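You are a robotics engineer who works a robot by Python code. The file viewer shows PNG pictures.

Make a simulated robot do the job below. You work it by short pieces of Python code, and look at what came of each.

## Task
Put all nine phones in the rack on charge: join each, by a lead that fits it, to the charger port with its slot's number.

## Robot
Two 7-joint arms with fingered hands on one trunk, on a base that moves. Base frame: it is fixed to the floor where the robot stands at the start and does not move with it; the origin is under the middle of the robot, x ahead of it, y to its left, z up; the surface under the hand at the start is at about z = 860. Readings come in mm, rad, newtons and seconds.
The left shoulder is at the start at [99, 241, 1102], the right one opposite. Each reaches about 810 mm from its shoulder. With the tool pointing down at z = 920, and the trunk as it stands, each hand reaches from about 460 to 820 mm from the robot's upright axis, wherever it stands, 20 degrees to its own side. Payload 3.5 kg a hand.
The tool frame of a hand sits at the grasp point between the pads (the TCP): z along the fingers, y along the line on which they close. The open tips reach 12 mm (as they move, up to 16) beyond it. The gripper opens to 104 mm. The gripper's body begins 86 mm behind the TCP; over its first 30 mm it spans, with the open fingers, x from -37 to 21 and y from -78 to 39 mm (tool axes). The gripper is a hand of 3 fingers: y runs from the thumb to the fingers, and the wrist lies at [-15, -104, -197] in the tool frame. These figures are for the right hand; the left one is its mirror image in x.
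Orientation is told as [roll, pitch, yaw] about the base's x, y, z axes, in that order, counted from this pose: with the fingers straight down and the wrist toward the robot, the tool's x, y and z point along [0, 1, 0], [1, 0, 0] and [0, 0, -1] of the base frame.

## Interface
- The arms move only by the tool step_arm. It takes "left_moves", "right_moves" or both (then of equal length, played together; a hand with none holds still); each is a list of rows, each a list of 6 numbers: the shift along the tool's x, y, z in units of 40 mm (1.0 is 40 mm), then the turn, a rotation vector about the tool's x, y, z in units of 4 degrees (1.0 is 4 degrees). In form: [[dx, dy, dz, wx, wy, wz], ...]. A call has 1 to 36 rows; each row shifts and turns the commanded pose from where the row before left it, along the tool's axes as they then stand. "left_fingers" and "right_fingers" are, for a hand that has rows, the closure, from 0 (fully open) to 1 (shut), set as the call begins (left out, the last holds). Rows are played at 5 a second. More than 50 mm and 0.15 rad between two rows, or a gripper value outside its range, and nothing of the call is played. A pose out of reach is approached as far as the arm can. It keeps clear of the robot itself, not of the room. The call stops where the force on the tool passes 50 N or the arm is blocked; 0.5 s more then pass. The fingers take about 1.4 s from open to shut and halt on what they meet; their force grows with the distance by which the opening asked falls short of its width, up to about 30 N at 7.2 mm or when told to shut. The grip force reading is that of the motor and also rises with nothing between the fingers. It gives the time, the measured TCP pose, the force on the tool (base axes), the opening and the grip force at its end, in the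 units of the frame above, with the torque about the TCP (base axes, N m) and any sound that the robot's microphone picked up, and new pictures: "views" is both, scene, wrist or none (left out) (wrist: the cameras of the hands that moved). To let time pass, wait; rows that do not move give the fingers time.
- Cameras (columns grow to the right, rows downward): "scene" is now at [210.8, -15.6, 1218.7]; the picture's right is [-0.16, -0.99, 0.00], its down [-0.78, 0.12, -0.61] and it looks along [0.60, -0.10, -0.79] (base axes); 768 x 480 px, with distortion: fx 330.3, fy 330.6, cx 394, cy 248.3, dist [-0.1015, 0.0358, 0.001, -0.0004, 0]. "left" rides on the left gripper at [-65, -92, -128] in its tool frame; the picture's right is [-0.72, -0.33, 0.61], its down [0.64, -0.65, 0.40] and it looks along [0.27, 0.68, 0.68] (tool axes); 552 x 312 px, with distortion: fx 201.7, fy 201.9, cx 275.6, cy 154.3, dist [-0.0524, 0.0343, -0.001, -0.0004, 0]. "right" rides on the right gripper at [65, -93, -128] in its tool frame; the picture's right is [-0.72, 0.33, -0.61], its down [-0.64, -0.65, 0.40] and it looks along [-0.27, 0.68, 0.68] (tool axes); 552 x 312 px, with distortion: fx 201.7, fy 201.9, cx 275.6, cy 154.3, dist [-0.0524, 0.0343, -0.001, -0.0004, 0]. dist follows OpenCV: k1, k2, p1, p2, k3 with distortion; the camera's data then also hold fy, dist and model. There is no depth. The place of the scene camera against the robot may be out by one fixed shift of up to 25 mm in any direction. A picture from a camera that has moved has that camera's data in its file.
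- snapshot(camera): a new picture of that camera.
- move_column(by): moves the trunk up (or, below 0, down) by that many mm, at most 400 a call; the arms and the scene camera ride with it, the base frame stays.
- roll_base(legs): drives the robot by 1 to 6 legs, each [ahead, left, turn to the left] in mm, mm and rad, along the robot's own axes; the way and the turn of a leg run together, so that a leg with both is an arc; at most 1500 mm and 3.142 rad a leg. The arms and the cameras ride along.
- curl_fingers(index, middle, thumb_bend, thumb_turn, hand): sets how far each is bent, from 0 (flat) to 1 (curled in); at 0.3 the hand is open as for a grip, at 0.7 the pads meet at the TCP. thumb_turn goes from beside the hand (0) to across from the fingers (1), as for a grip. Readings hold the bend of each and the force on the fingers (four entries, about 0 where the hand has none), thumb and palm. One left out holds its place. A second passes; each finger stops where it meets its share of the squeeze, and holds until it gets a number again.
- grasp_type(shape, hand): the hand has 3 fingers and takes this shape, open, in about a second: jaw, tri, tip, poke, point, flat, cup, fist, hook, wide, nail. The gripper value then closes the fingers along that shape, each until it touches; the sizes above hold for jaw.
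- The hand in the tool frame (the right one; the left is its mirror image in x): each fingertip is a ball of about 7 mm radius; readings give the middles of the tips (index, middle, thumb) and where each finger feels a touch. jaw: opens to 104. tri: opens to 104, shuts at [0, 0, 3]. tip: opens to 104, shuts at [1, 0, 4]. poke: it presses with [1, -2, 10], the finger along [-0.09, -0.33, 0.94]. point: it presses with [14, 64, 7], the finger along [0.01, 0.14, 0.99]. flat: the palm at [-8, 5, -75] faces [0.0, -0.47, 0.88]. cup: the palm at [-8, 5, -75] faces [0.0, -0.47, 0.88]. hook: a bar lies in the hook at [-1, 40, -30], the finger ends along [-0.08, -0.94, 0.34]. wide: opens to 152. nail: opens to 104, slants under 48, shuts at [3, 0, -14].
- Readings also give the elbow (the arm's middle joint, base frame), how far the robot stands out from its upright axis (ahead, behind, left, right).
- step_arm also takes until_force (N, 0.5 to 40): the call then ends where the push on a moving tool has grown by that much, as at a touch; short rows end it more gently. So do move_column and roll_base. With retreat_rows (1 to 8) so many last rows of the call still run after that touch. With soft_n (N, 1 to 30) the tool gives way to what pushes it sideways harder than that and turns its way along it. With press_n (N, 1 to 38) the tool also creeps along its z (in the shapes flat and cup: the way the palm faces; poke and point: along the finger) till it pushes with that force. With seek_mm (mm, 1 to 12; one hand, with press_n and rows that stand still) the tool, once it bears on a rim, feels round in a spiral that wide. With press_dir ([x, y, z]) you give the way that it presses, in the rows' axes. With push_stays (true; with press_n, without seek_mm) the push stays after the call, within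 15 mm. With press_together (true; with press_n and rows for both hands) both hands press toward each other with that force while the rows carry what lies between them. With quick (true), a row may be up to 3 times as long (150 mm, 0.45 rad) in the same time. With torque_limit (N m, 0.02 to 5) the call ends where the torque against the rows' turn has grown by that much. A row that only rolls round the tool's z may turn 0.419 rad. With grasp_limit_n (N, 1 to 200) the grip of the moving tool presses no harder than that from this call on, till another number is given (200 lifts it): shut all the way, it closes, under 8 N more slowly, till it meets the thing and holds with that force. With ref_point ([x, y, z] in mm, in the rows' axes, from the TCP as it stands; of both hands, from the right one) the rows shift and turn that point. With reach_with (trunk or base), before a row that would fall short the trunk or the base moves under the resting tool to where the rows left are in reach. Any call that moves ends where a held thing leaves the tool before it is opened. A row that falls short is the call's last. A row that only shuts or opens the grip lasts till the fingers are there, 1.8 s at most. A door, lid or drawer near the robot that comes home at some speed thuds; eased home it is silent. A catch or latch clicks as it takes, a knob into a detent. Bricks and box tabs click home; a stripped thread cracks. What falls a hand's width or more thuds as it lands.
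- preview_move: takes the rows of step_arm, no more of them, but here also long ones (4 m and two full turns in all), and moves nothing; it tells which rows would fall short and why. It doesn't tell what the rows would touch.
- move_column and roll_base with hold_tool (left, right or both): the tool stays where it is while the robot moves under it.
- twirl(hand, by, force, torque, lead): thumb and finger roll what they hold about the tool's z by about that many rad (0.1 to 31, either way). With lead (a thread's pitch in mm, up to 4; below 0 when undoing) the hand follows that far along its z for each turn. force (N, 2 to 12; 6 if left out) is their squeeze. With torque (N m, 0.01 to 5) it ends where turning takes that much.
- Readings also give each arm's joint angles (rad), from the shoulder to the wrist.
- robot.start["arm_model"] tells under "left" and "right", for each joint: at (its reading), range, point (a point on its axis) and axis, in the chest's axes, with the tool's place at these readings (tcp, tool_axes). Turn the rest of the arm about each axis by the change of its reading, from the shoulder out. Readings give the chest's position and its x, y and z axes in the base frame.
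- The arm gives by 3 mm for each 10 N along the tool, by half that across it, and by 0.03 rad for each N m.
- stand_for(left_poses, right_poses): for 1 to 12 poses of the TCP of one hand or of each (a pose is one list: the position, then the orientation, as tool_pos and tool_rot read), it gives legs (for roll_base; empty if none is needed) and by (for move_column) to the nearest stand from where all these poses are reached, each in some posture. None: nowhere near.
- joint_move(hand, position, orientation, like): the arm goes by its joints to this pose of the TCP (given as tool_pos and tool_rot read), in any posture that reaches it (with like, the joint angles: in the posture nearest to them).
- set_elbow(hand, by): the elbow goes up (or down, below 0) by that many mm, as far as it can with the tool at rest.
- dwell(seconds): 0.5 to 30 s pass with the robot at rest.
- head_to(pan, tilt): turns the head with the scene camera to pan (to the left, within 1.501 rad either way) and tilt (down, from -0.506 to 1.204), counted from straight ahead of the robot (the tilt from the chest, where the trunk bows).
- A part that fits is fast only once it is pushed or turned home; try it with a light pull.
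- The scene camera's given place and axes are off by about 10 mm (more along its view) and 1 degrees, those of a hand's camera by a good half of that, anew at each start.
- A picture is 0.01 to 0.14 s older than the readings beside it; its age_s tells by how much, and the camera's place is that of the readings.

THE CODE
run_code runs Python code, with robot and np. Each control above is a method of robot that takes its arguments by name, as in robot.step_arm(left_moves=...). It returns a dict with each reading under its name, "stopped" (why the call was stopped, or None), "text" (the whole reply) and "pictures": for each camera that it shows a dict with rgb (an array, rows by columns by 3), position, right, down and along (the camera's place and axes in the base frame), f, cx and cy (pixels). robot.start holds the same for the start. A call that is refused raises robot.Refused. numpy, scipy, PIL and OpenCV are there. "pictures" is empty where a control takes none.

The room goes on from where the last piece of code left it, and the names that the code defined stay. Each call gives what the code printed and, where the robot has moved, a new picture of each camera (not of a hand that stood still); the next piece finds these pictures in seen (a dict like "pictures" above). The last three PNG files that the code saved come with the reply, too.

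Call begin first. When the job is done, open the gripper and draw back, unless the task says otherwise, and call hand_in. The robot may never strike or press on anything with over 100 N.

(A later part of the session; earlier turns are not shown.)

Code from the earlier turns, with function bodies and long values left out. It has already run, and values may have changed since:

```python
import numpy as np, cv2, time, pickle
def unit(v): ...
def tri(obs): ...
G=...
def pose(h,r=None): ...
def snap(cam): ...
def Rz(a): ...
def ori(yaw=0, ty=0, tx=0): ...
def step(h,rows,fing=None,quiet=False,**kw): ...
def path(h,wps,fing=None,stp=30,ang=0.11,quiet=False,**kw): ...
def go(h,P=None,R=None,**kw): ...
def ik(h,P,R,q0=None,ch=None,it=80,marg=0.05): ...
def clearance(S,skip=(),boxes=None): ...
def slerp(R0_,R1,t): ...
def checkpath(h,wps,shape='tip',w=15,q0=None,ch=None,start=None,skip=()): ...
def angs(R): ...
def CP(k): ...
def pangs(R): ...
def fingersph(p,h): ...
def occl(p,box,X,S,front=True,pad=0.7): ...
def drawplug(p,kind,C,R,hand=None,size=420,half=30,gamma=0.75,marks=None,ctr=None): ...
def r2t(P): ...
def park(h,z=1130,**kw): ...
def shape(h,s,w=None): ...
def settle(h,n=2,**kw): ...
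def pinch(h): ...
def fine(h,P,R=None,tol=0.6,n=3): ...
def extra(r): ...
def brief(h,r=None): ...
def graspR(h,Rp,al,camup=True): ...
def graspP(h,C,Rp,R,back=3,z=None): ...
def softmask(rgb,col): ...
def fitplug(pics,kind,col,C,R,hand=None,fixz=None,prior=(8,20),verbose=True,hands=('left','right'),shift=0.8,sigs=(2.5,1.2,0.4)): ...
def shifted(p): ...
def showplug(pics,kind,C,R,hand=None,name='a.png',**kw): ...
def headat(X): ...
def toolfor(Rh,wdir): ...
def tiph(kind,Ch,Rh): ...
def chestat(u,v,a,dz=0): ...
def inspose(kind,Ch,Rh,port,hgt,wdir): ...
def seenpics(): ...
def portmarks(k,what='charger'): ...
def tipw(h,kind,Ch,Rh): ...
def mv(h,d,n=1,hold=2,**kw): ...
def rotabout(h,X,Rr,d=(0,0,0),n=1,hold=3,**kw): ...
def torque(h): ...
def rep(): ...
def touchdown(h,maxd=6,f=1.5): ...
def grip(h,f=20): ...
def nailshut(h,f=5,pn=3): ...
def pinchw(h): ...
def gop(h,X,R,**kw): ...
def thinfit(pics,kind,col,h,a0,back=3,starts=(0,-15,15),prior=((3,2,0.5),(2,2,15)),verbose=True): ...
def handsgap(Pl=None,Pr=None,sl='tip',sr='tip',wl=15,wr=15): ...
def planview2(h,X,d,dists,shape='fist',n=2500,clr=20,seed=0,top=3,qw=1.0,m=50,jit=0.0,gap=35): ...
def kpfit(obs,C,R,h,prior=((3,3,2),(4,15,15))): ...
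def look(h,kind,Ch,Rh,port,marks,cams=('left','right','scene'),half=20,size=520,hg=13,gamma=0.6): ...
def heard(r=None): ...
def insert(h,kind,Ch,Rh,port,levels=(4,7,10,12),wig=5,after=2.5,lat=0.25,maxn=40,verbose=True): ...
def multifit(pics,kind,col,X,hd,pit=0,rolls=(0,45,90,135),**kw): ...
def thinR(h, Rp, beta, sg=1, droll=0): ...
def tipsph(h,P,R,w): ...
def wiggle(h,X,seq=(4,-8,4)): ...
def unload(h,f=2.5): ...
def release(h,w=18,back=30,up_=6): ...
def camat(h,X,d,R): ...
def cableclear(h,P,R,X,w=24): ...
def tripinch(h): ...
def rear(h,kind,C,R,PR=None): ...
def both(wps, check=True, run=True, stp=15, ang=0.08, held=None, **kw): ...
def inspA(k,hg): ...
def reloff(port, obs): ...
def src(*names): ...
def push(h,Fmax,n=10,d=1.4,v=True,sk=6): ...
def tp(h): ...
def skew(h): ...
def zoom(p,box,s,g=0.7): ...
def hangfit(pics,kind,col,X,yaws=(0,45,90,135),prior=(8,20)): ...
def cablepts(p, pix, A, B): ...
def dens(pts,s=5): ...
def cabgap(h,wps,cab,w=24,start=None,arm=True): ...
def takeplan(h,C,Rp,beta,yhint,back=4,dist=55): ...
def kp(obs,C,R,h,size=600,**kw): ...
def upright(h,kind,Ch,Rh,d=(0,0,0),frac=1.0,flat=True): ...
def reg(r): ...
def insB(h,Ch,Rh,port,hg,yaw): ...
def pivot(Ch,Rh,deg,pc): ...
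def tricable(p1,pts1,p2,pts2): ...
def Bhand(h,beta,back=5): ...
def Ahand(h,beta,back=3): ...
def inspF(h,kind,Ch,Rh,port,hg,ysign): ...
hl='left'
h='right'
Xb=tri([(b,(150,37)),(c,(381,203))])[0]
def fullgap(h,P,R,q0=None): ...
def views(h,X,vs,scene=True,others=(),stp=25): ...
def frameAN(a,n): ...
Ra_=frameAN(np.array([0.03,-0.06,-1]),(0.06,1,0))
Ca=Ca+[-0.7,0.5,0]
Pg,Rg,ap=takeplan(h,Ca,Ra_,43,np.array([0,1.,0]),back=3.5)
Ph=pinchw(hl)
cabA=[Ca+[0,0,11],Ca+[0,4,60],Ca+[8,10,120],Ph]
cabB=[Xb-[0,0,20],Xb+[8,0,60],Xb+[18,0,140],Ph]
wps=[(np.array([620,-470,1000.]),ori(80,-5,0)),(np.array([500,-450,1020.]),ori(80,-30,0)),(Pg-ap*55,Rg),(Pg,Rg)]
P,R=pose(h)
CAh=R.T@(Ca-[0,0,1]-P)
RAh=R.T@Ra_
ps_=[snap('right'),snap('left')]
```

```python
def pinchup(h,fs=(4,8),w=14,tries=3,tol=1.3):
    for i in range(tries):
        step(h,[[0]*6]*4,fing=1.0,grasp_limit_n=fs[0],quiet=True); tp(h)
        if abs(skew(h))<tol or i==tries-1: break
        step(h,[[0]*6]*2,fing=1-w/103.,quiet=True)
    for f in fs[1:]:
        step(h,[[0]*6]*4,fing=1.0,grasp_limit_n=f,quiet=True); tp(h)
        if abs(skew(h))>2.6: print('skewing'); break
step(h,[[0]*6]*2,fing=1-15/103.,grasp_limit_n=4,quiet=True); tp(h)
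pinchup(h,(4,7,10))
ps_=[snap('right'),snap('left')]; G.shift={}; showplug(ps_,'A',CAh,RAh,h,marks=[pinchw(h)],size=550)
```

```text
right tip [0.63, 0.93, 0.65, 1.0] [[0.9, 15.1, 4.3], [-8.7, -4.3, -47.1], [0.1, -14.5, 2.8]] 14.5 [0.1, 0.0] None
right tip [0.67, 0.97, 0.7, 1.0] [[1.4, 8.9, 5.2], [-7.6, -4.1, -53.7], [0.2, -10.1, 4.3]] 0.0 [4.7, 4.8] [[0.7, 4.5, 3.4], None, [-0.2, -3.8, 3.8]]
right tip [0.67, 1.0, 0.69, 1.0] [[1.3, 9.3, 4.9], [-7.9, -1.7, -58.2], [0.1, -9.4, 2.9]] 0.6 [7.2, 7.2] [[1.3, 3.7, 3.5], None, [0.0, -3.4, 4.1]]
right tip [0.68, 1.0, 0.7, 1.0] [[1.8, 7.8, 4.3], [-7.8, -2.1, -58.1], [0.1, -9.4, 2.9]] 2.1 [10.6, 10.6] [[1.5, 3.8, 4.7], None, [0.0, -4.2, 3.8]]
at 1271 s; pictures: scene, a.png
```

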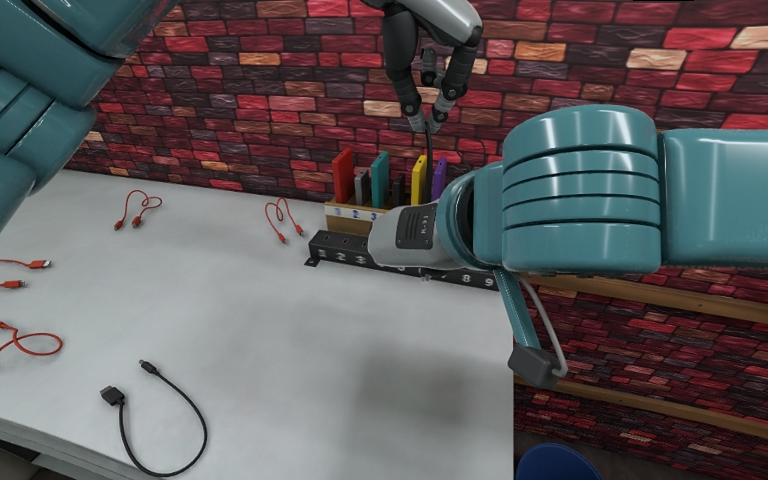

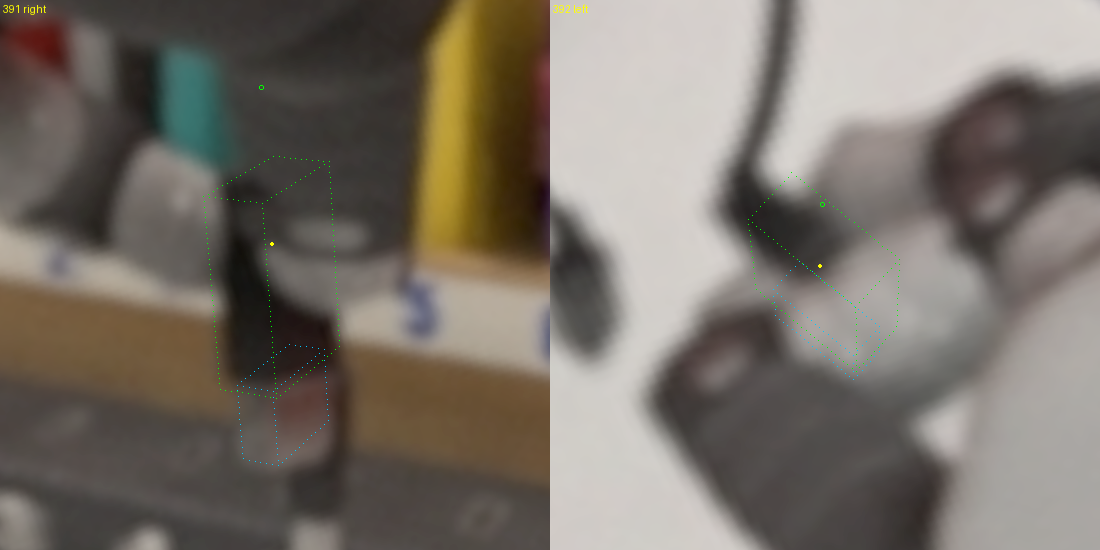

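```python
Pl,Rl=pose(hl); Pr,Rr_=pose(h)
Rl2=ori(-40,-25,0)
wps=[((Pl+[20,10,50],Rl),(Pr+[20,0,70],Rr_)),(((625,-290,1250),Rl2),((560,-380,1230),ori(70,0,0)))]
both(wps,stp=12,ang=0.06); tp(h); tp(hl)
headat((600,-350,1130)); a=snap('scene')
```

```text
{'gap': 49.2, 'len': 138, 'err': 0.4, 'clr': (183.6, 'table', 28, 'right')}
t1276 l P[ 624.8 -289.9 1249.9] F[ 0.9  0.1 -0.5] w0.2 ff(0.0, 0.1, 0.1) err 0.3
t1276 r P[ 560.5 -380.8 1228.6] F[-0.4  0.3  0. ] w1.8 ff(10.5, 0.0, 10.5) err 1.7
right tip [0.68, 1.0, 0.7, 1.0] [[1.8, 7.8, 4.3], [-7.8, -2.1, -58.1], [0.8, -9.1, 2.7]] 1.8 [10.5, 10.5] [[2.6, 4.2, 4.3], None, [0.5, -4.0, 4.6]]
left tip [0.7, 1.0, 0.7, 1.0] [[-0.8, 3.0, 3.8], [8.6, -1.9, -56.9], [-0.2, -8.1, 2.5]] 0.2 [0.0, 0.1] None
at 1277 s; pictures: scene, right, left
```

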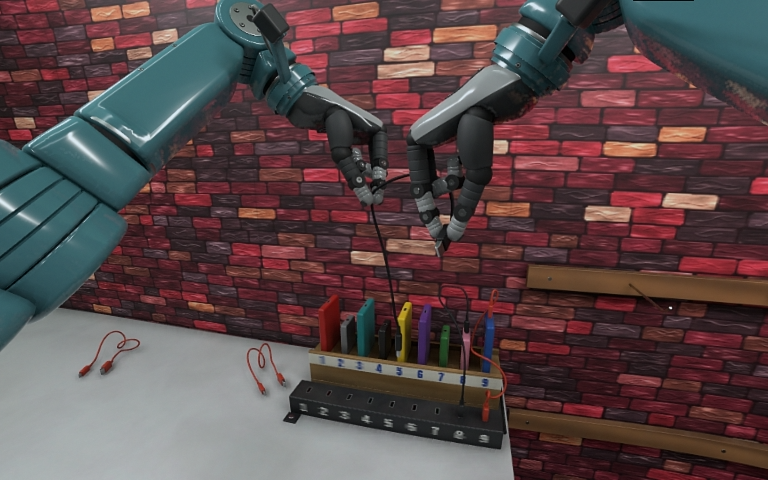

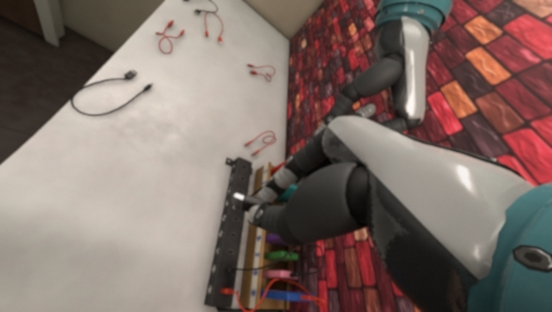

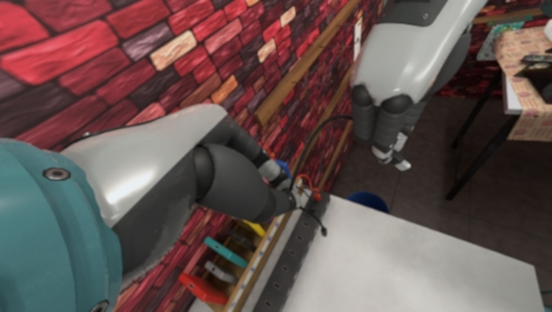

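```python
step(hl,[[0]*6]*3,fing=1-26/103.,quiet=True)
P,R=pose(hl); go(hl,P+[-20,70,45],R,stp=12,quiet=True); tp(h)
p1=[snap('scene'),snap('left'),snap('right')]
go(hl,(520,-130,1150),ori(-25,-20,0),quiet=True)
wps=[(np.array([490,-380,1260.]),ori(45,25,0))]; print(checkpath(h,wps)); path(h,wps,stp=8,ang=0.05); tp(h)
reg(robot.dwell(seconds=2)); p2=[snap('scene')]
G.shift={}; showplug(p1+p2,'A',CAh,RAh,h,size=450,half=28)
headat((500,-400,1050)); a=snap('scene'); c=snap('left')
```

```text
right tip [0.68, 1.0, 0.7, 1.0] [[1.8, 7.8, 4.3], [-7.8, -2.1, -58.1], [0.8, -9.1, 2.7]] 1.6 [10.6, 10.7] [[2.2, 4.2, 3.8], None, [0.7, -3.8, 4.1]]
{'hand': (288.9, 'wall', 0), 'arm': (275.6, 'table', 0), 'err': np.float64(0.0), 'jump': np.float64(0.16), 'q': array([ 2.3 ,  0.25, -1.12,  1.25,  1.98, -1.46,  0.62])}
t1288 r P[ 490.2 -379.1 1261.3] F[ 0.1 -0.5  0.7] w1.6 ff(10.6, 0.0, 10.6) err 1.6 mm 0.4 deg
right tip [0.68, 1.0, 0.7, 1.0] [[1.8, 7.8, 4.3], [-7.8, -2.1, -58.1], [0.8, -9.1, 2.7]] 1.6 [10.6, 10.6] [[1.8, 4.3, 4.2], None, [1.0, -4.2, 4.7]]
at 1292 s; pictures: scene, right, left, a.png
```

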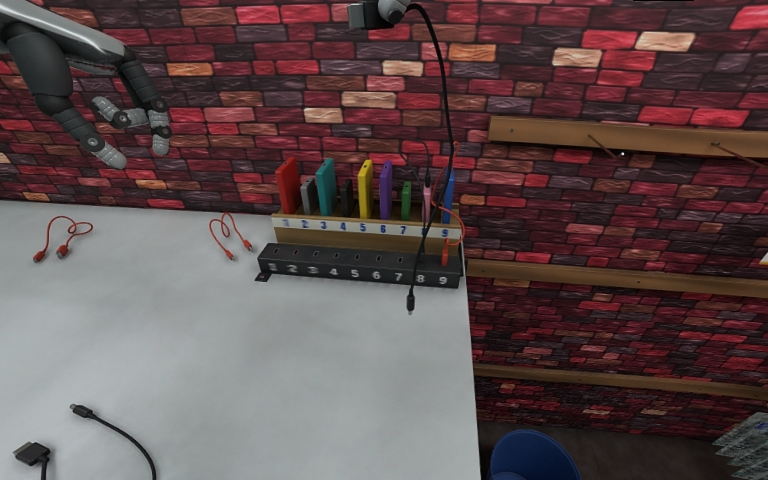

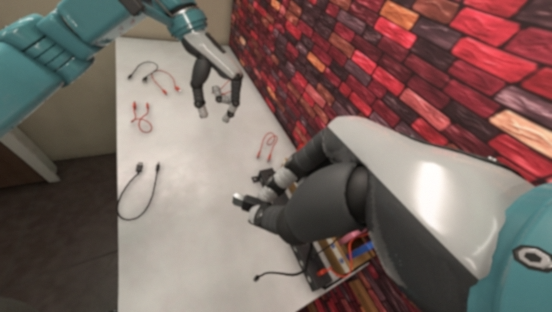

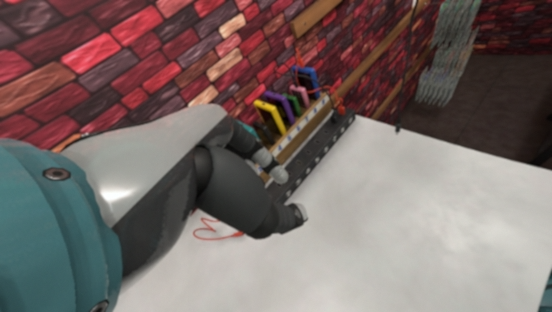

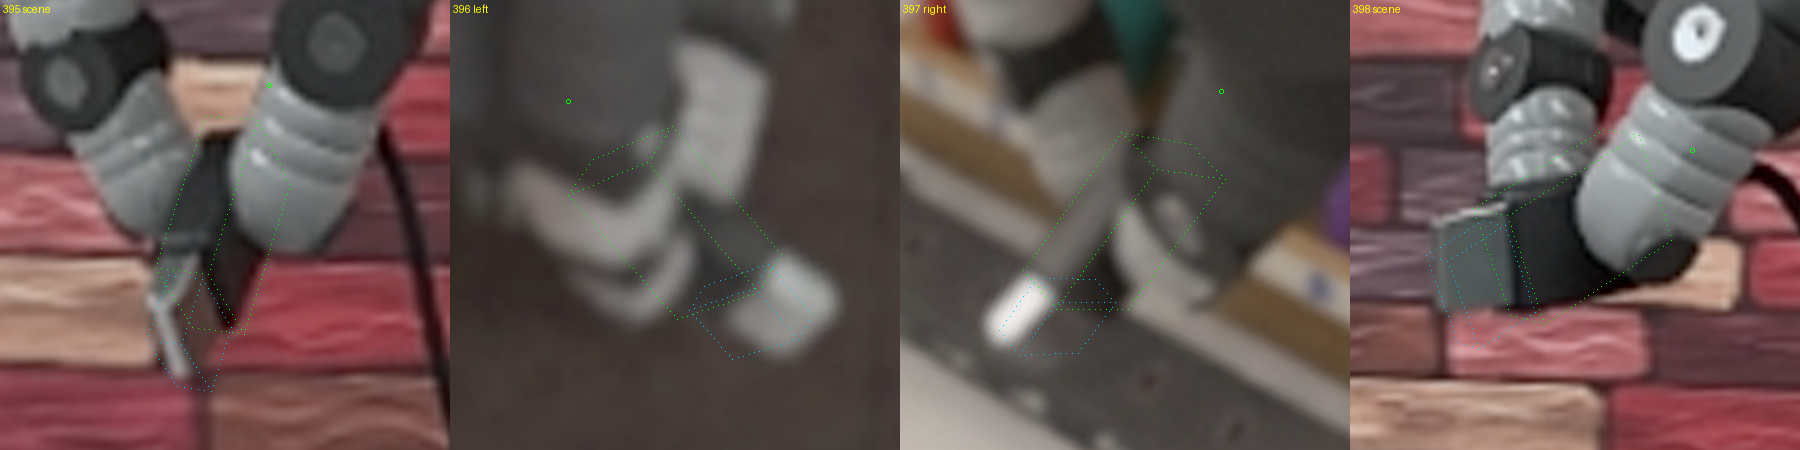

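```python
s1,l1,r1=p1; s2=p2[0]
obs=[(s2,(1432,226),(20,6,-2.1)),(s2,(1442,312),(20,-6,-2.1)),(s2,(1508,212),(11,6,-2.1)),(s2,(1532,314),(11,-7.3,-3.3)),(s2,(1692,268),(-11,-7.3,-3.3)),
(s1,(155,298),(20,6,0)),(s1,(180,378),(20,-6,0)),(s1,(218,140),(-11,7.5,0)),(r1,(997,340),(20,6,0)),(r1,(1040,283),(11,6,0))]
CAh,RAh=kp(obs,CAh,RAh,h,size=450,prior=((3,3,2),(8,15,25))); print('beta',np.degrees(np.arccos(RAh[2,0])))
Pi,Ri=inspF(h,'A',CAh,RAh,CP(7),-9,1); print(Pi,angs(Ri),clearance(tipsph(h,Pi,Ri,5)),ik(h,Pi,Ri)[1])
Xb=tri([(a,(411,302)),(c,(397,129))])[0]; print(Xb)
pp=views(hl,Xb,[((-40,90,100),ori(-40,0,5)),((-85,5,105),ori(-5,0,15))])
Cb,Rb=hangfit(pp,'B','black',Xb,yaws=(0,45)); showplug(pp,'B',Cb,Rb)
```

```text
kp change [ 1.2 -0.7 -1.1 14.7  1.  16.5] rms 0.91 C [ 3.9 -2.4  7.6] a [0.86, 0.022, 0.51]
world axes [[-0.686, 0.722, -0.096], [0.113, 0.236, 0.965], [0.719, 0.651, -0.244]]
beta 59.359380008015734
[ 695.06 -371.1   914.67] [106.52 -59.33   2.46] (7.1, 'charger', 46) 0.031905939407240576
[ 536.43 -400.47  959.19]
view [ 600. -314.  914.] cable 79.5 gap (139.0, np.float64(0.0)) (51.6, 'table', 28) 0.0 True
view [ 512. -337.  907.] cable 37.4 gap (103.4, np.float64(0.0)) (40.7, 'table', 28) 0.0 True
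hang [ 528.2 -399.6  977.8] axis [-0.57  0.06 -0.82] normal [ 0.82 -0.02 -0.57] nyaw -1 cost 848
at 1298 s; pictures: scene, left, a.png
```

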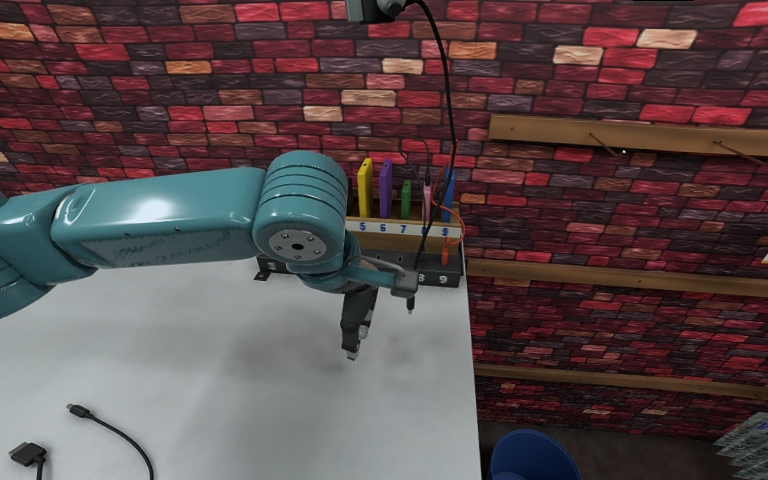

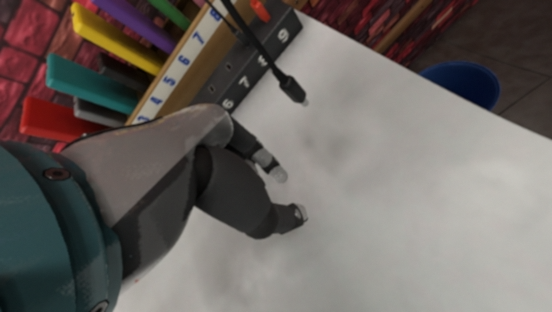

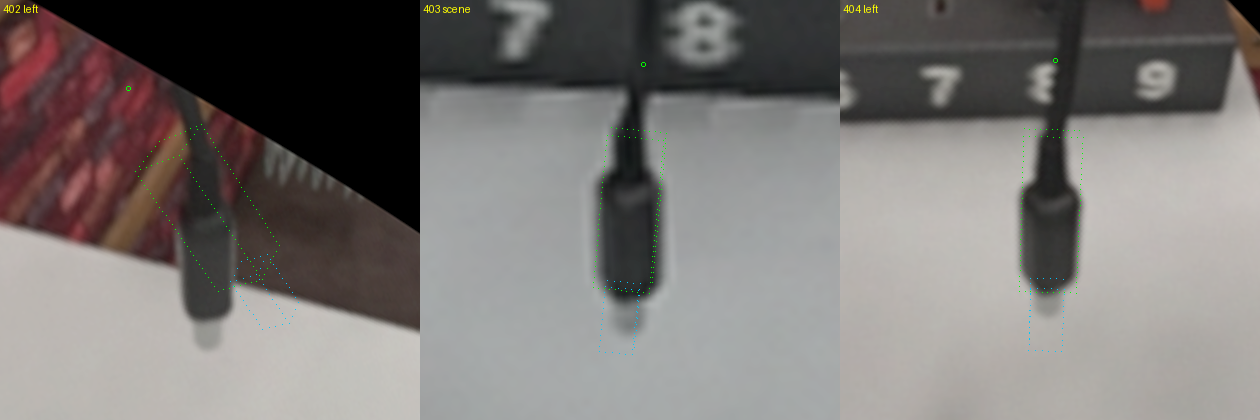

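```python
l1,s1,l2=pp
obs=[(l1,(203,215),(-11,0,0)),(l1,(207,312),(11,0,0)),(l1,(208,343),(20,0,0)),(s1,(628,182),(-11,0,0)),(s1,(628,288),(11,0,0)),(s1,(627,327),(20,0,0)),(l2,(1050,193),(-11,0,0)),(l2,(1048,282),(11,0,0)),(l2,(1047,310),(20,0,0))]
Cb,Rb=kp(obs,np.array([532,-400,968.]),frameAN(np.array([0,0,-1.]),Rz(-38)@[1.,0,0]),None,size=420,prior=((10,10,10),(1,20,20)))
cab=cablepts(a,[(412,288),(420,250),(437,195),(451,155),(448,105),(440,55),(425,12)],Cb,pinchw(h)); print(cab.round(0))
Pg,Rg,ap=takeplan(hl,Cb,Rb,-24,np.array([1.,-1,0]),back=5); print(Pg,angs(Rg),ap)
wps=[(Pg-ap*50,Rg),(Pg,Rg)]; cabB=np.r_[[Cb+[0,0,11]],cab]
print(checkpath(hl,wps,w=22),cabgap(hl,wps,cabB,w=22),fullgap(hl,Pg,Rg))
showplug(pp,'B',Cb,Rb)
```

```text
kp change [ 5.8  0.8  2.4 -0.  -0.2  0.1] rms 0.12 C [ 534.3 -400.8  962.2] a [0.004, -0.0, -1.0]
[[ 536. -402.  985.]
 [ 549. -408. 1032.]
 [ 578. -423. 1088.]
 [ 602. -435. 1125.]
 [ 585. -427. 1181.]
 [ 564. -416. 1226.]
 [ 538. -403. 1257.]]
[ 535.18 -399.72  970.4 ] [-38.08 -23.87  -0.19] [-0.61 -0.79  0.  ]
{'hand': (52.7, 'table', 28), 'arm': (161.7, 'table', 6), 'err': np.float64(0.1), 'jump': np.float64(0.21), 'q': array([ 1.66,  0.68, -1.25,  1.9 ,  1.51, -1.07,  0.69])} [(40.1, 7), (8.0, 6)] (107.5, np.float64(0.0))
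at 1298 s; pictures: a.png
```

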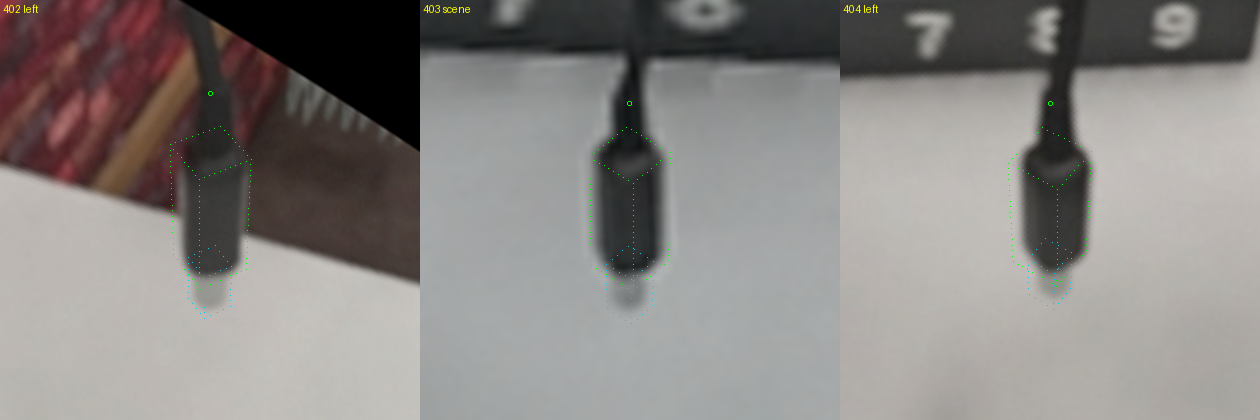

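```python
shape(hl,'tip',22)
path(hl,[(np.array([535,-335,950.]),slerp(pose(hl)[1],Rg,0.6)),(Pg-ap*45,Rg)],stp=15); settle(hl)
go(hl,Pg,Rg,stp=6,until_force=3); settle(hl,3); print(pinchw(hl)-Cb)
ps_=[snap('left'),snap('scene'),snap('right')]; G.shift={}; showplug(ps_,'B',Cb,Rb,marks=[pinchw(hl)],size=500)
```

```text
t1301 l P[ 561.9 -362.9  970.6] F[-0.1  0.2  0. ] w24.2 ff(0.1, 0.0, 0.0) err 1.4 mm 0.2 deg
t1303 l P[ 537.  -399.7  970.7] F[-0.2  0.2  0.6] w24.2 ff(0.1, 0.1, 0.0) err 1.9 mm 0.3 deg
[1.12 0.51 5.48]
at 1304 s; pictures: scene, left, a.png
```

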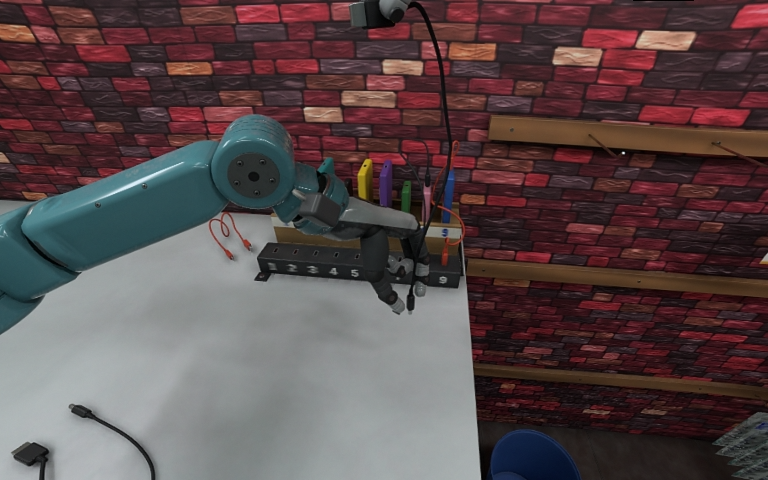

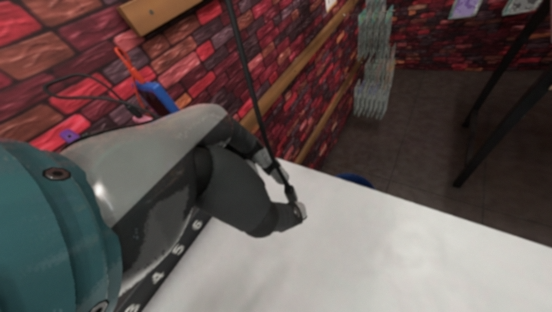

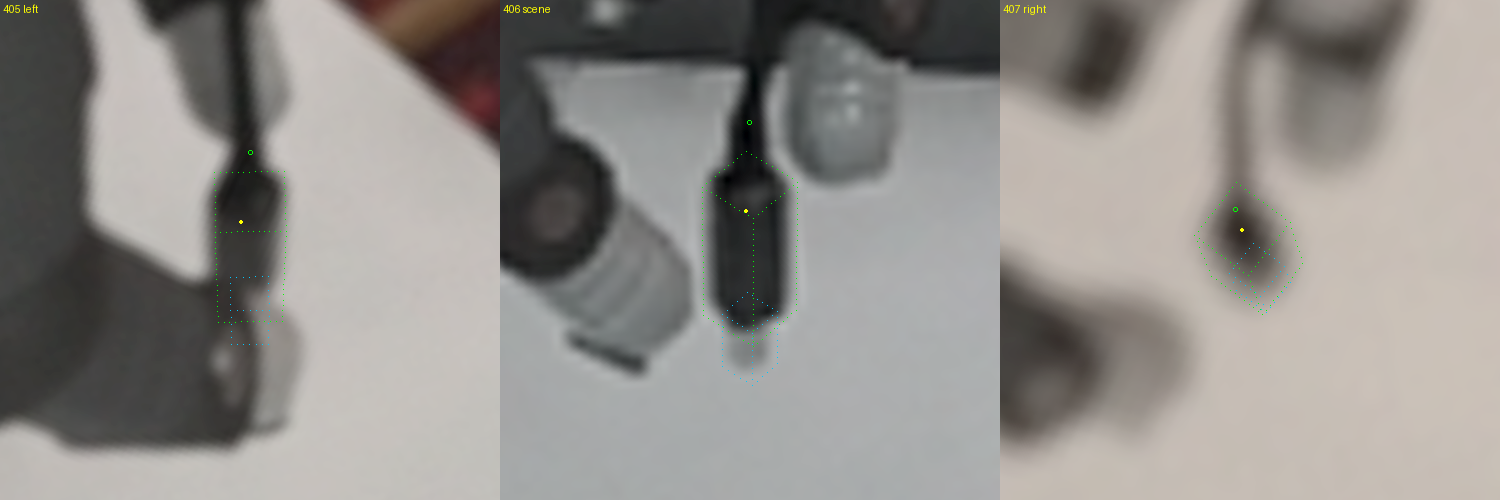

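```python
mv(hl,ap*1.0)
pinchup(hl,(4,8,12,16))
P,R=pose(hl); CBh=R.T@(Cb-P); RBh=R.T@Rb; CBh[1]=pinch(hl)[1]; print(CBh,RBh[:,0])
ps_=[snap('left'),snap('scene'),snap('right')]; G.shift={}; showplug(ps_,'B',CBh,RBh,hl,marks=[pinchw(hl)],size=500)
```

```text
left tip [0.68, 0.97, 0.67, 1.0] [[-1.1, 9.2, 3.9], [8.4, -4.1, -53.2], [-0.1, -9.9, 2.6]] 5.8 [3.4, 3.2] [[-0.8, 3.9, 2.8], None, [-1.2, -5.3, 3.6]]
left tip [0.69, 1.0, 0.67, 1.0] [[-1.9, 7.7, 3.9], [9.6, -1.4, -58.1], [-0.1, -9.9, 2.6]] 5.7 [7.4, 7.5] [[-1.0, 3.7, 2.5], None, [-0.5, -5.4, 2.4]]
left tip [0.69, 1.0, 0.67, 1.0] [[-0.8, 8.6, 3.8], [9.6, -1.4, -58.1], [-0.1, -9.9, 2.6]] 5.9 [11.0, 11.0] [[-0.8, 3.5, 2.1], None, [-1.1, -4.7, 3.1]]
t1310 l P[ 535.7 -400.8  970.6] F[-0.7 -0.9 -0.1] w0.4 ff(0.1, 0.0, 0.0) STOP:stopped in row 4 (left hand): the held thing left the tool; the commanded pose is now the measured one
left tip [0.7, 0.94, 0.7, 1.0] [[-1.7, 1.1, 4.2], [8.7, -3.9, -48.1], [6.4, -1.3, 0.7]] 0.4 [0.1, 0.0] None
skewing
[ 2.66 -0.1   8.02] [0.41 0.   0.91]
at 1311 s; pictures: scene, left, a.png
```

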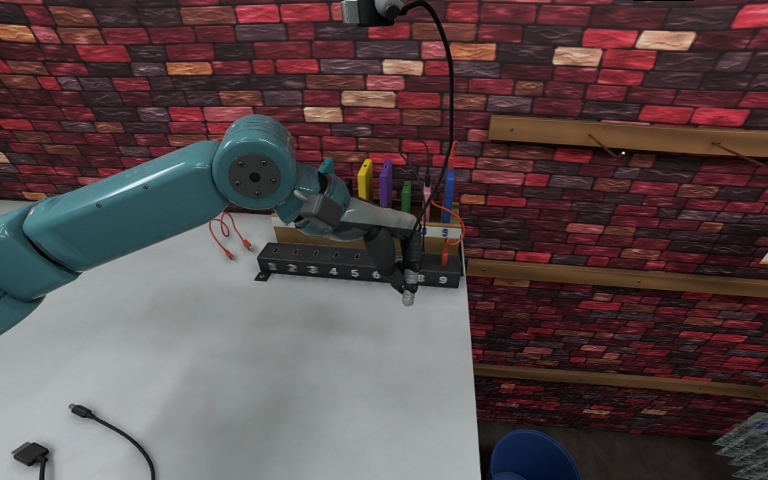

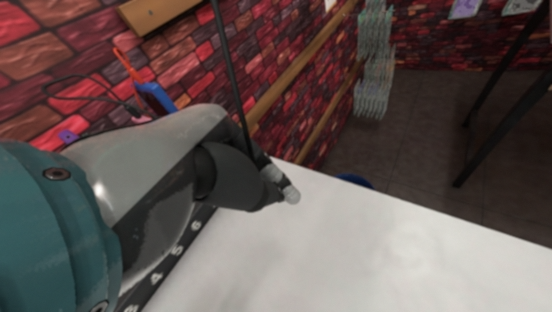

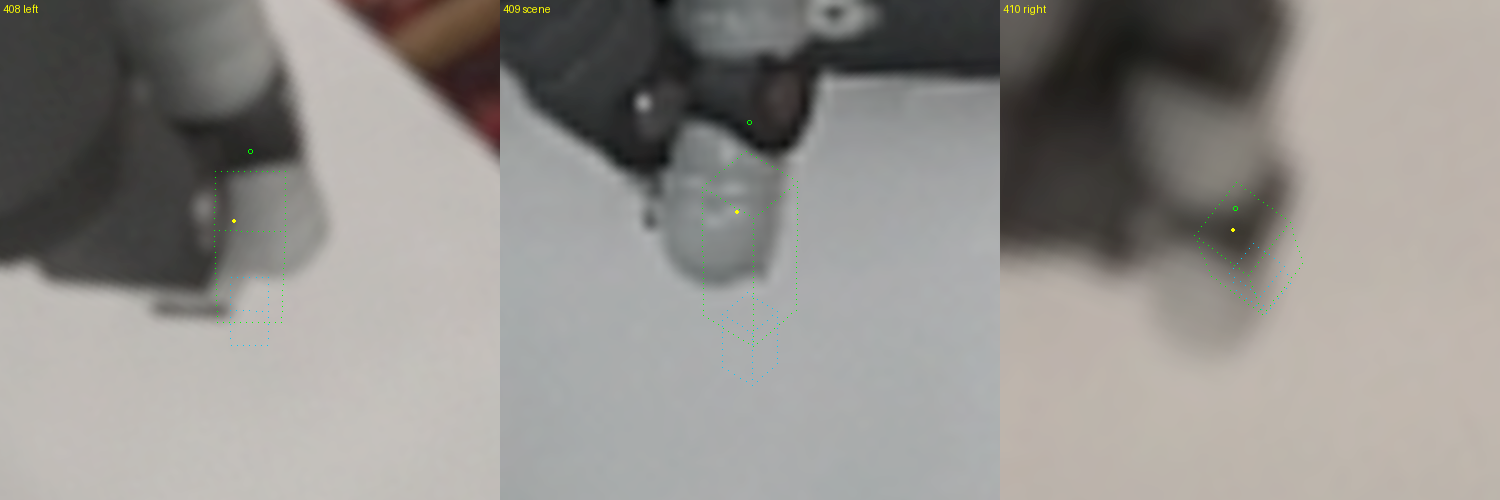

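```python
step(hl,[[0]*6]*3,fing=1-30/103.,grasp_limit_n=4,quiet=True)
ps0=[snap('left'),snap('scene')]
mv(hl,-ap*45+[0,0,0],n=8,until_force=3); reg(robot.dwell(seconds=2)); tp(h)
ps_=[snap('left'),snap('scene'),snap('right')]; G.shift={}; showplug(ps0+ps_[:2],'B',Cb,Rb,size=420,half=45)
```

```text
right tip [0.68, 1.0, 0.7, 1.0] [[1.8, 8.4, 4.4], [-7.8, -2.1, -58.1], [1.0, -9.1, 3.2]] 0.4 [10.7, 10.6] [[1.8, 3.6, 3.9], None, [0.8, -5.0, 4.1]]
at 1322 s; pictures: scene, left, a.png
```

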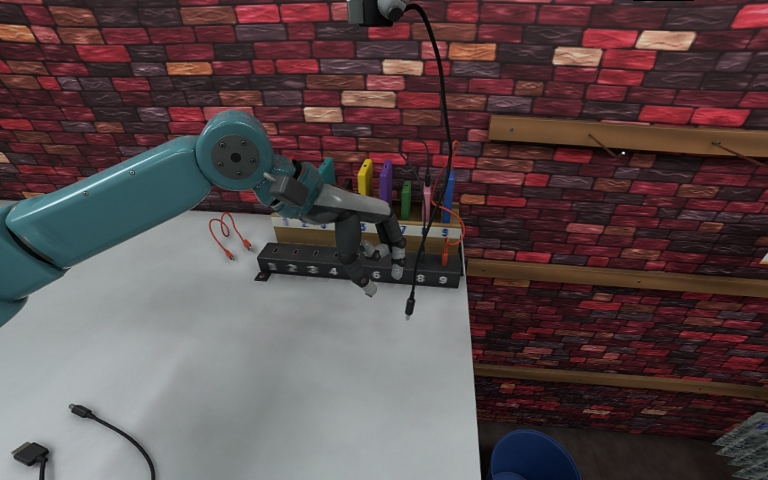

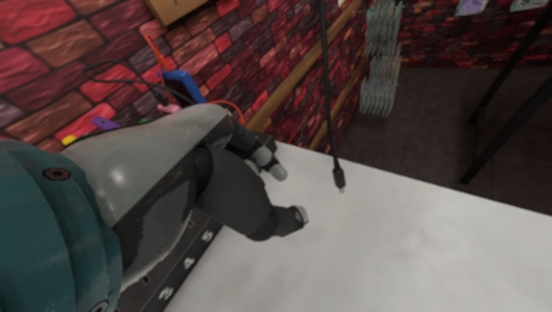

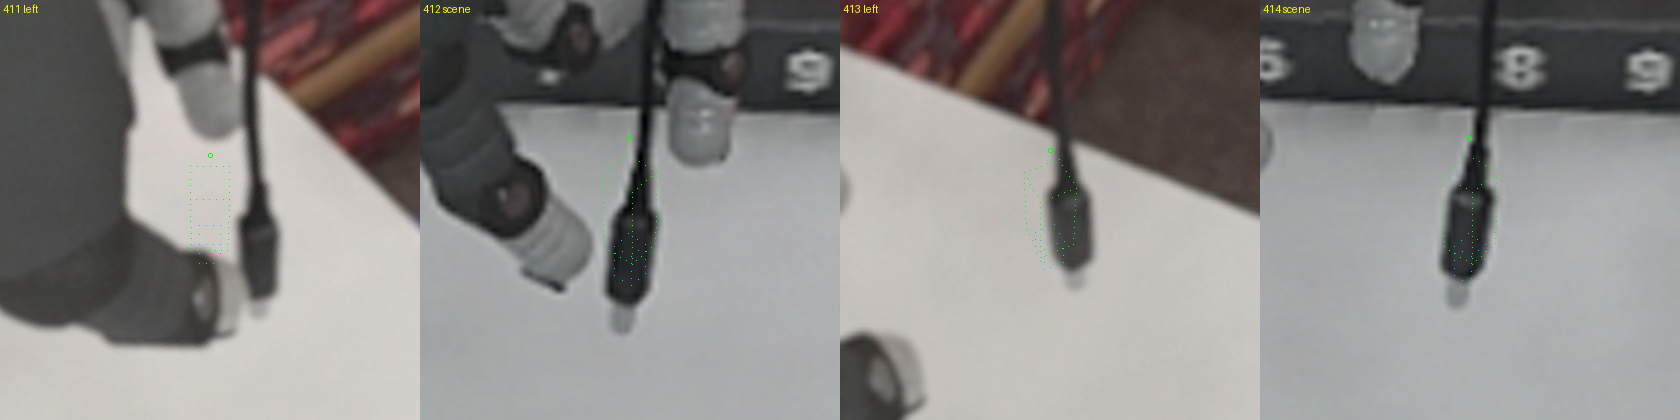

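```python
l1,s1=ps_[:2]
obs=[(l1,(1068,195),(-11,0,0)),(l1,(1074,262),(11,0,0)),(l1,(1076,283),(20,0,0)),(s1,(1473,195),(-11,0,0)),(s1,(1461,272),(11,0,0)),(s1,(1456,302),(20,0,0))]
Cb,Rb=kp(obs,Cb,Rb,None,size=420,prior=((10,10,10),(1,20,20)))
Pg,Rg,ap=takeplan(hl,Cb,Rb,-25,np.array([1.,-1,0]),back=5); print(Pg,angs(Rg),ap)
shape(hl,'tip',24)
go(hl,Pg-ap*35,Rg,stp=10,quiet=True); settle(hl); mv(hl,Pg-pose(hl)[0],n=6,hold=3); print(pinchw(hl)-Cb)
ps_=[snap('left'),snap('scene'),snap('right')]; G.shift={}; showplug(ps_,'B',Cb,Rb,marks=[pinchw(hl)],size=500)
```

```text
kp change [ 2.2 -2.8 -4.7  0.   8.9  0.3] rms 0.20 C [ 529.  -400.2  960. ] a [-0.115, 0.099, -0.988]
[ 530.83 -399.8   968.11] [-33.98 -24.29   9.6 ] [-0.83 -0.55  0.  ]
[ 0.84 -0.02  5.18]
at 1327 s; pictures: scene, left, a.png
```

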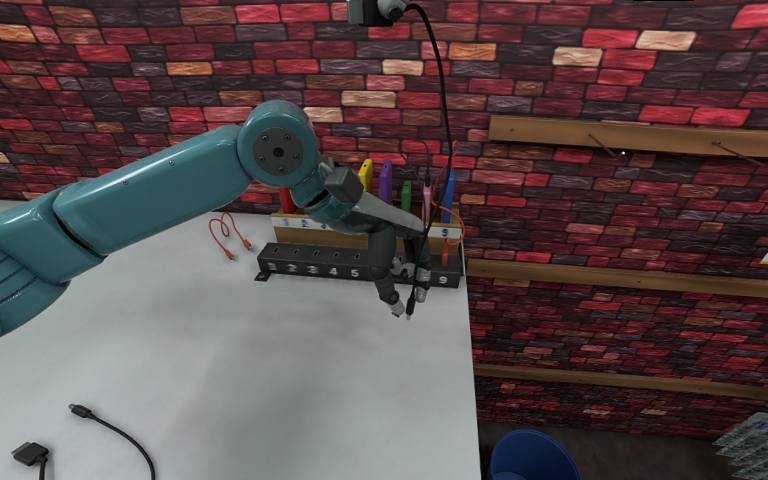

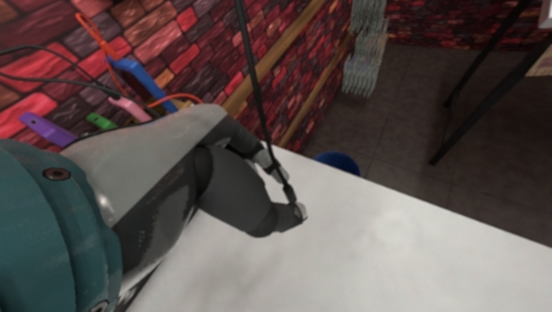

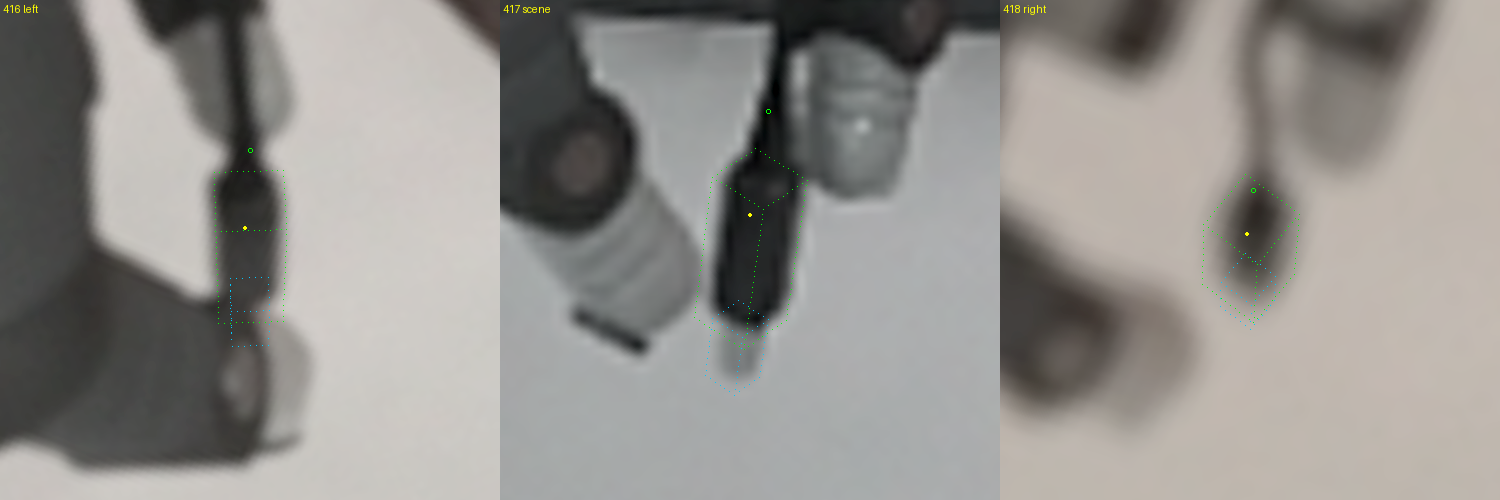

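```python
pinchup(hl,(4,8),tol=1.8)
P,R=pose(hl); CBh=R.T@(Cb-P); RBh=R.T@Rb; CBh[1]=pinch(hl)[1]; print(CBh,RBh[:,0])
ps_=[snap('left'),snap('scene'),snap('right')]; G.shift={}; showplug(ps_,'B',CBh,RBh,hl,marks=[pinchw(hl)],size=500)
```

```text
left tip [0.69, 0.97, 0.7, 1.0] [[-1.7, 2.4, 4.7], [8.6, -2.5, -52.9], [-0.2, -7.6, 3.2]] 0.0 [0.0, 0.0] None
left tip [0.69, 0.96, 0.7, 1.0] [[-1.7, 2.4, 4.7], [9.3, -4.6, -51.9], [0.8, -8.1, 3.7]] 0.0 [0.0, 0.1] None
[ 2.01 -2.85  8.5 ] [ 0.43 -0.    0.91]
at 1332 s; pictures: scene, left, a.png
```

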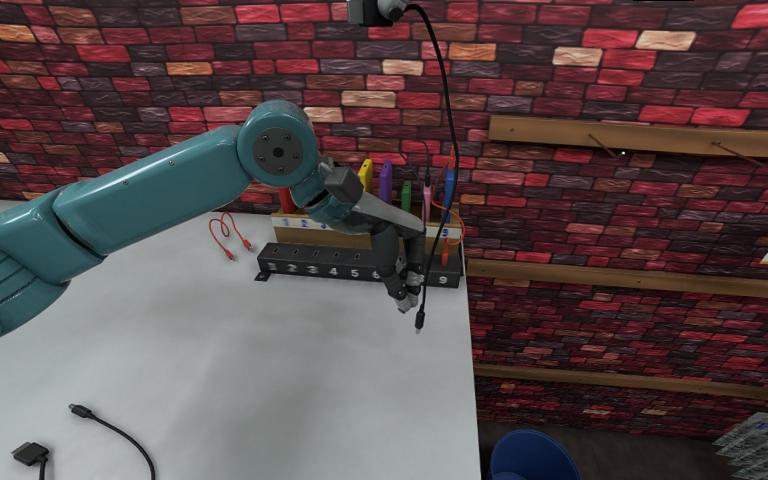

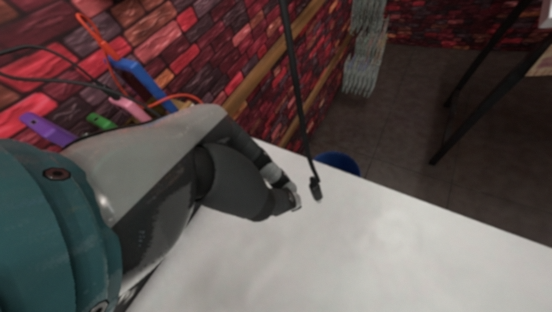

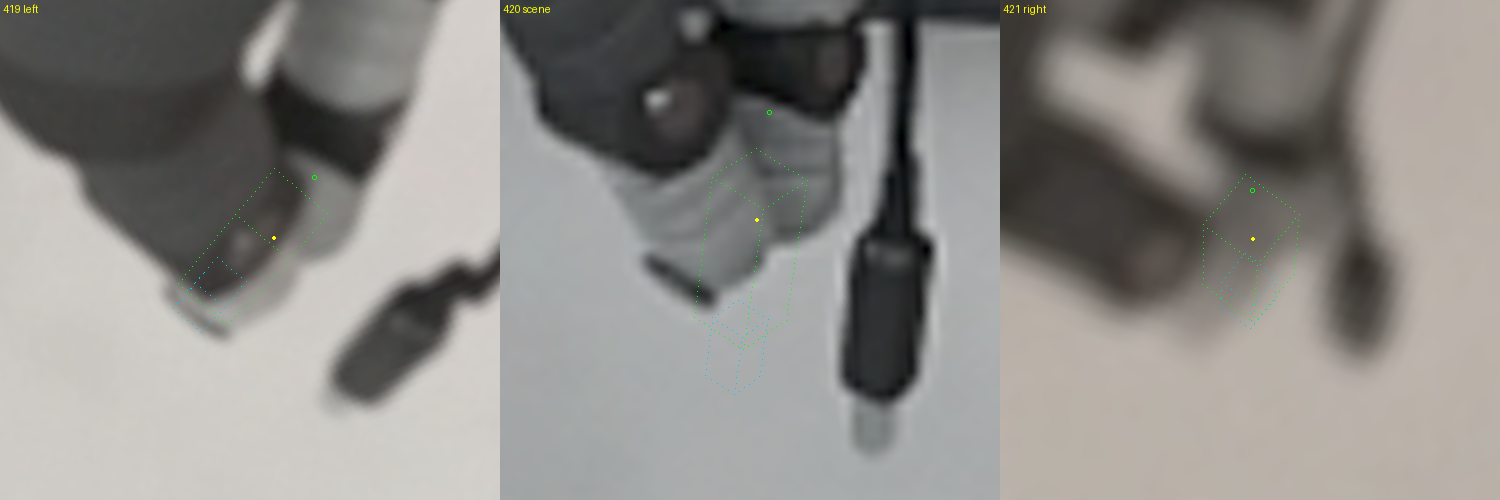

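```python
mv(hl,-ap*25,n=4); step(hl,[[0]*6]*2,fing=1-22/103.,grasp_limit_n=4,quiet=True); reg(robot.dwell(seconds=2))
ps_=[snap('left'),snap('scene'),snap('right')]; G.shift={}; showplug(ps_,'B',Cb,Rb,size=500,half=35)
```

```text
at 1342 s; pictures: scene, left, a.png
```

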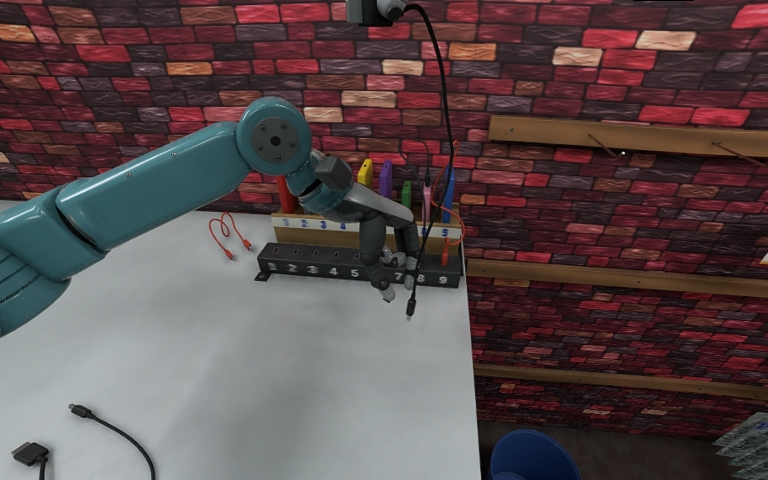

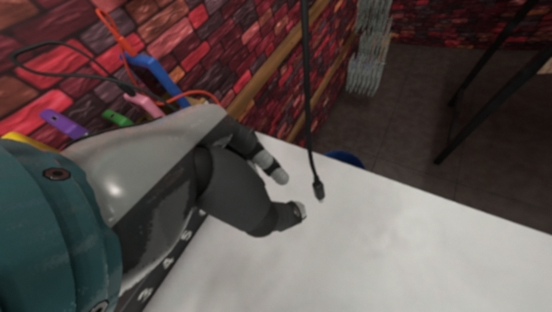

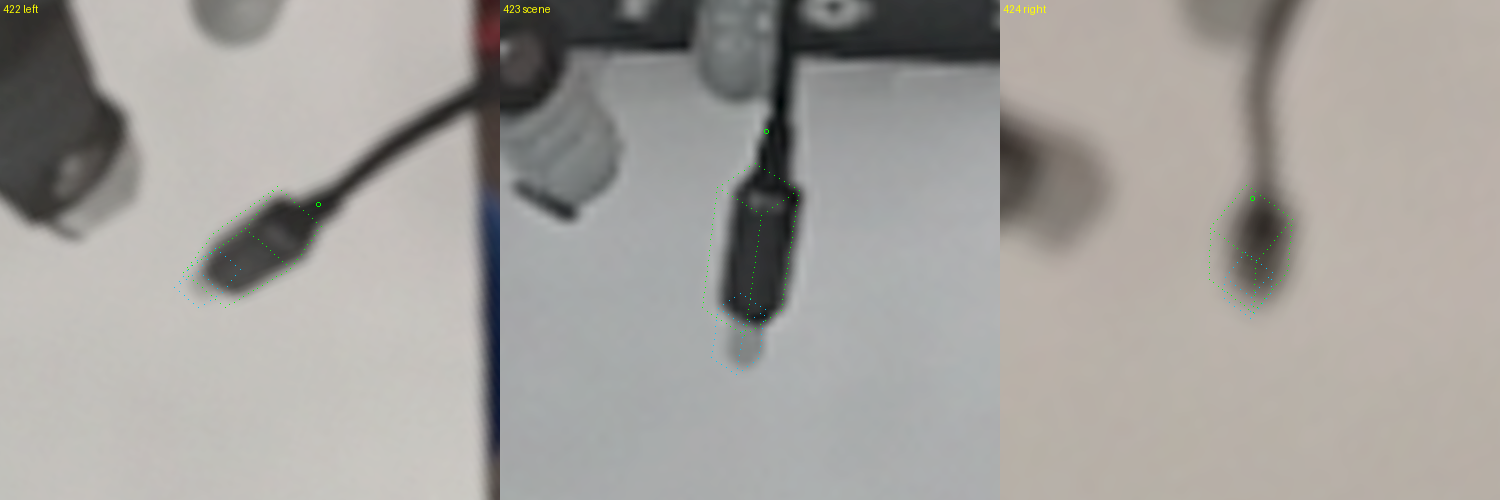

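```python
mv(hl,(0,60,10),n=4)
wps=[(np.array([525,-355,1275.]),ori(-15,25,0))]; print(checkpath(h,wps)); path(h,wps,stp=6,ang=0.04); tp(h)
reg(robot.dwell(seconds=2))
Rg=ori(-8,-26,0); go(hl,(528,-345,985),Rg,quiet=True); settle(hl,4)
ps_=[snap('left'),snap('scene'),snap('right')]; Cb=np.array([524,-396,974.]); G.shift={}; showplug(ps_,None,Cb,None,size=500,half=40)
```

```text
{'hand': (321.3, 'wall', 0), 'arm': (277.5, 'table', 0), 'err': np.float64(0.1), 'jump': np.float64(0.17), 'q': array([ 2.63,  0.09, -1.44,  1.29,  1.68, -1.57,  1.69])}
t1349 r P[ 524.4 -356.6 1275.7] F[ 0.5 -0.8 -0.8] w0.6 ff(10.5, 0.1, 10.6) err 1.9 mm 0.2 deg
right tip [0.68, 1.0, 0.7, 1.0] [[1.8, 8.4, 4.4], [-7.8, -2.1, -58.1], [1.0, -9.1, 3.2]] 0.6 [10.5, 10.6] [[2.2, 3.8, 4.1], None, [0.9, -3.4, 4.6]]
at 1354 s; pictures: scene, right, left, a.png
```

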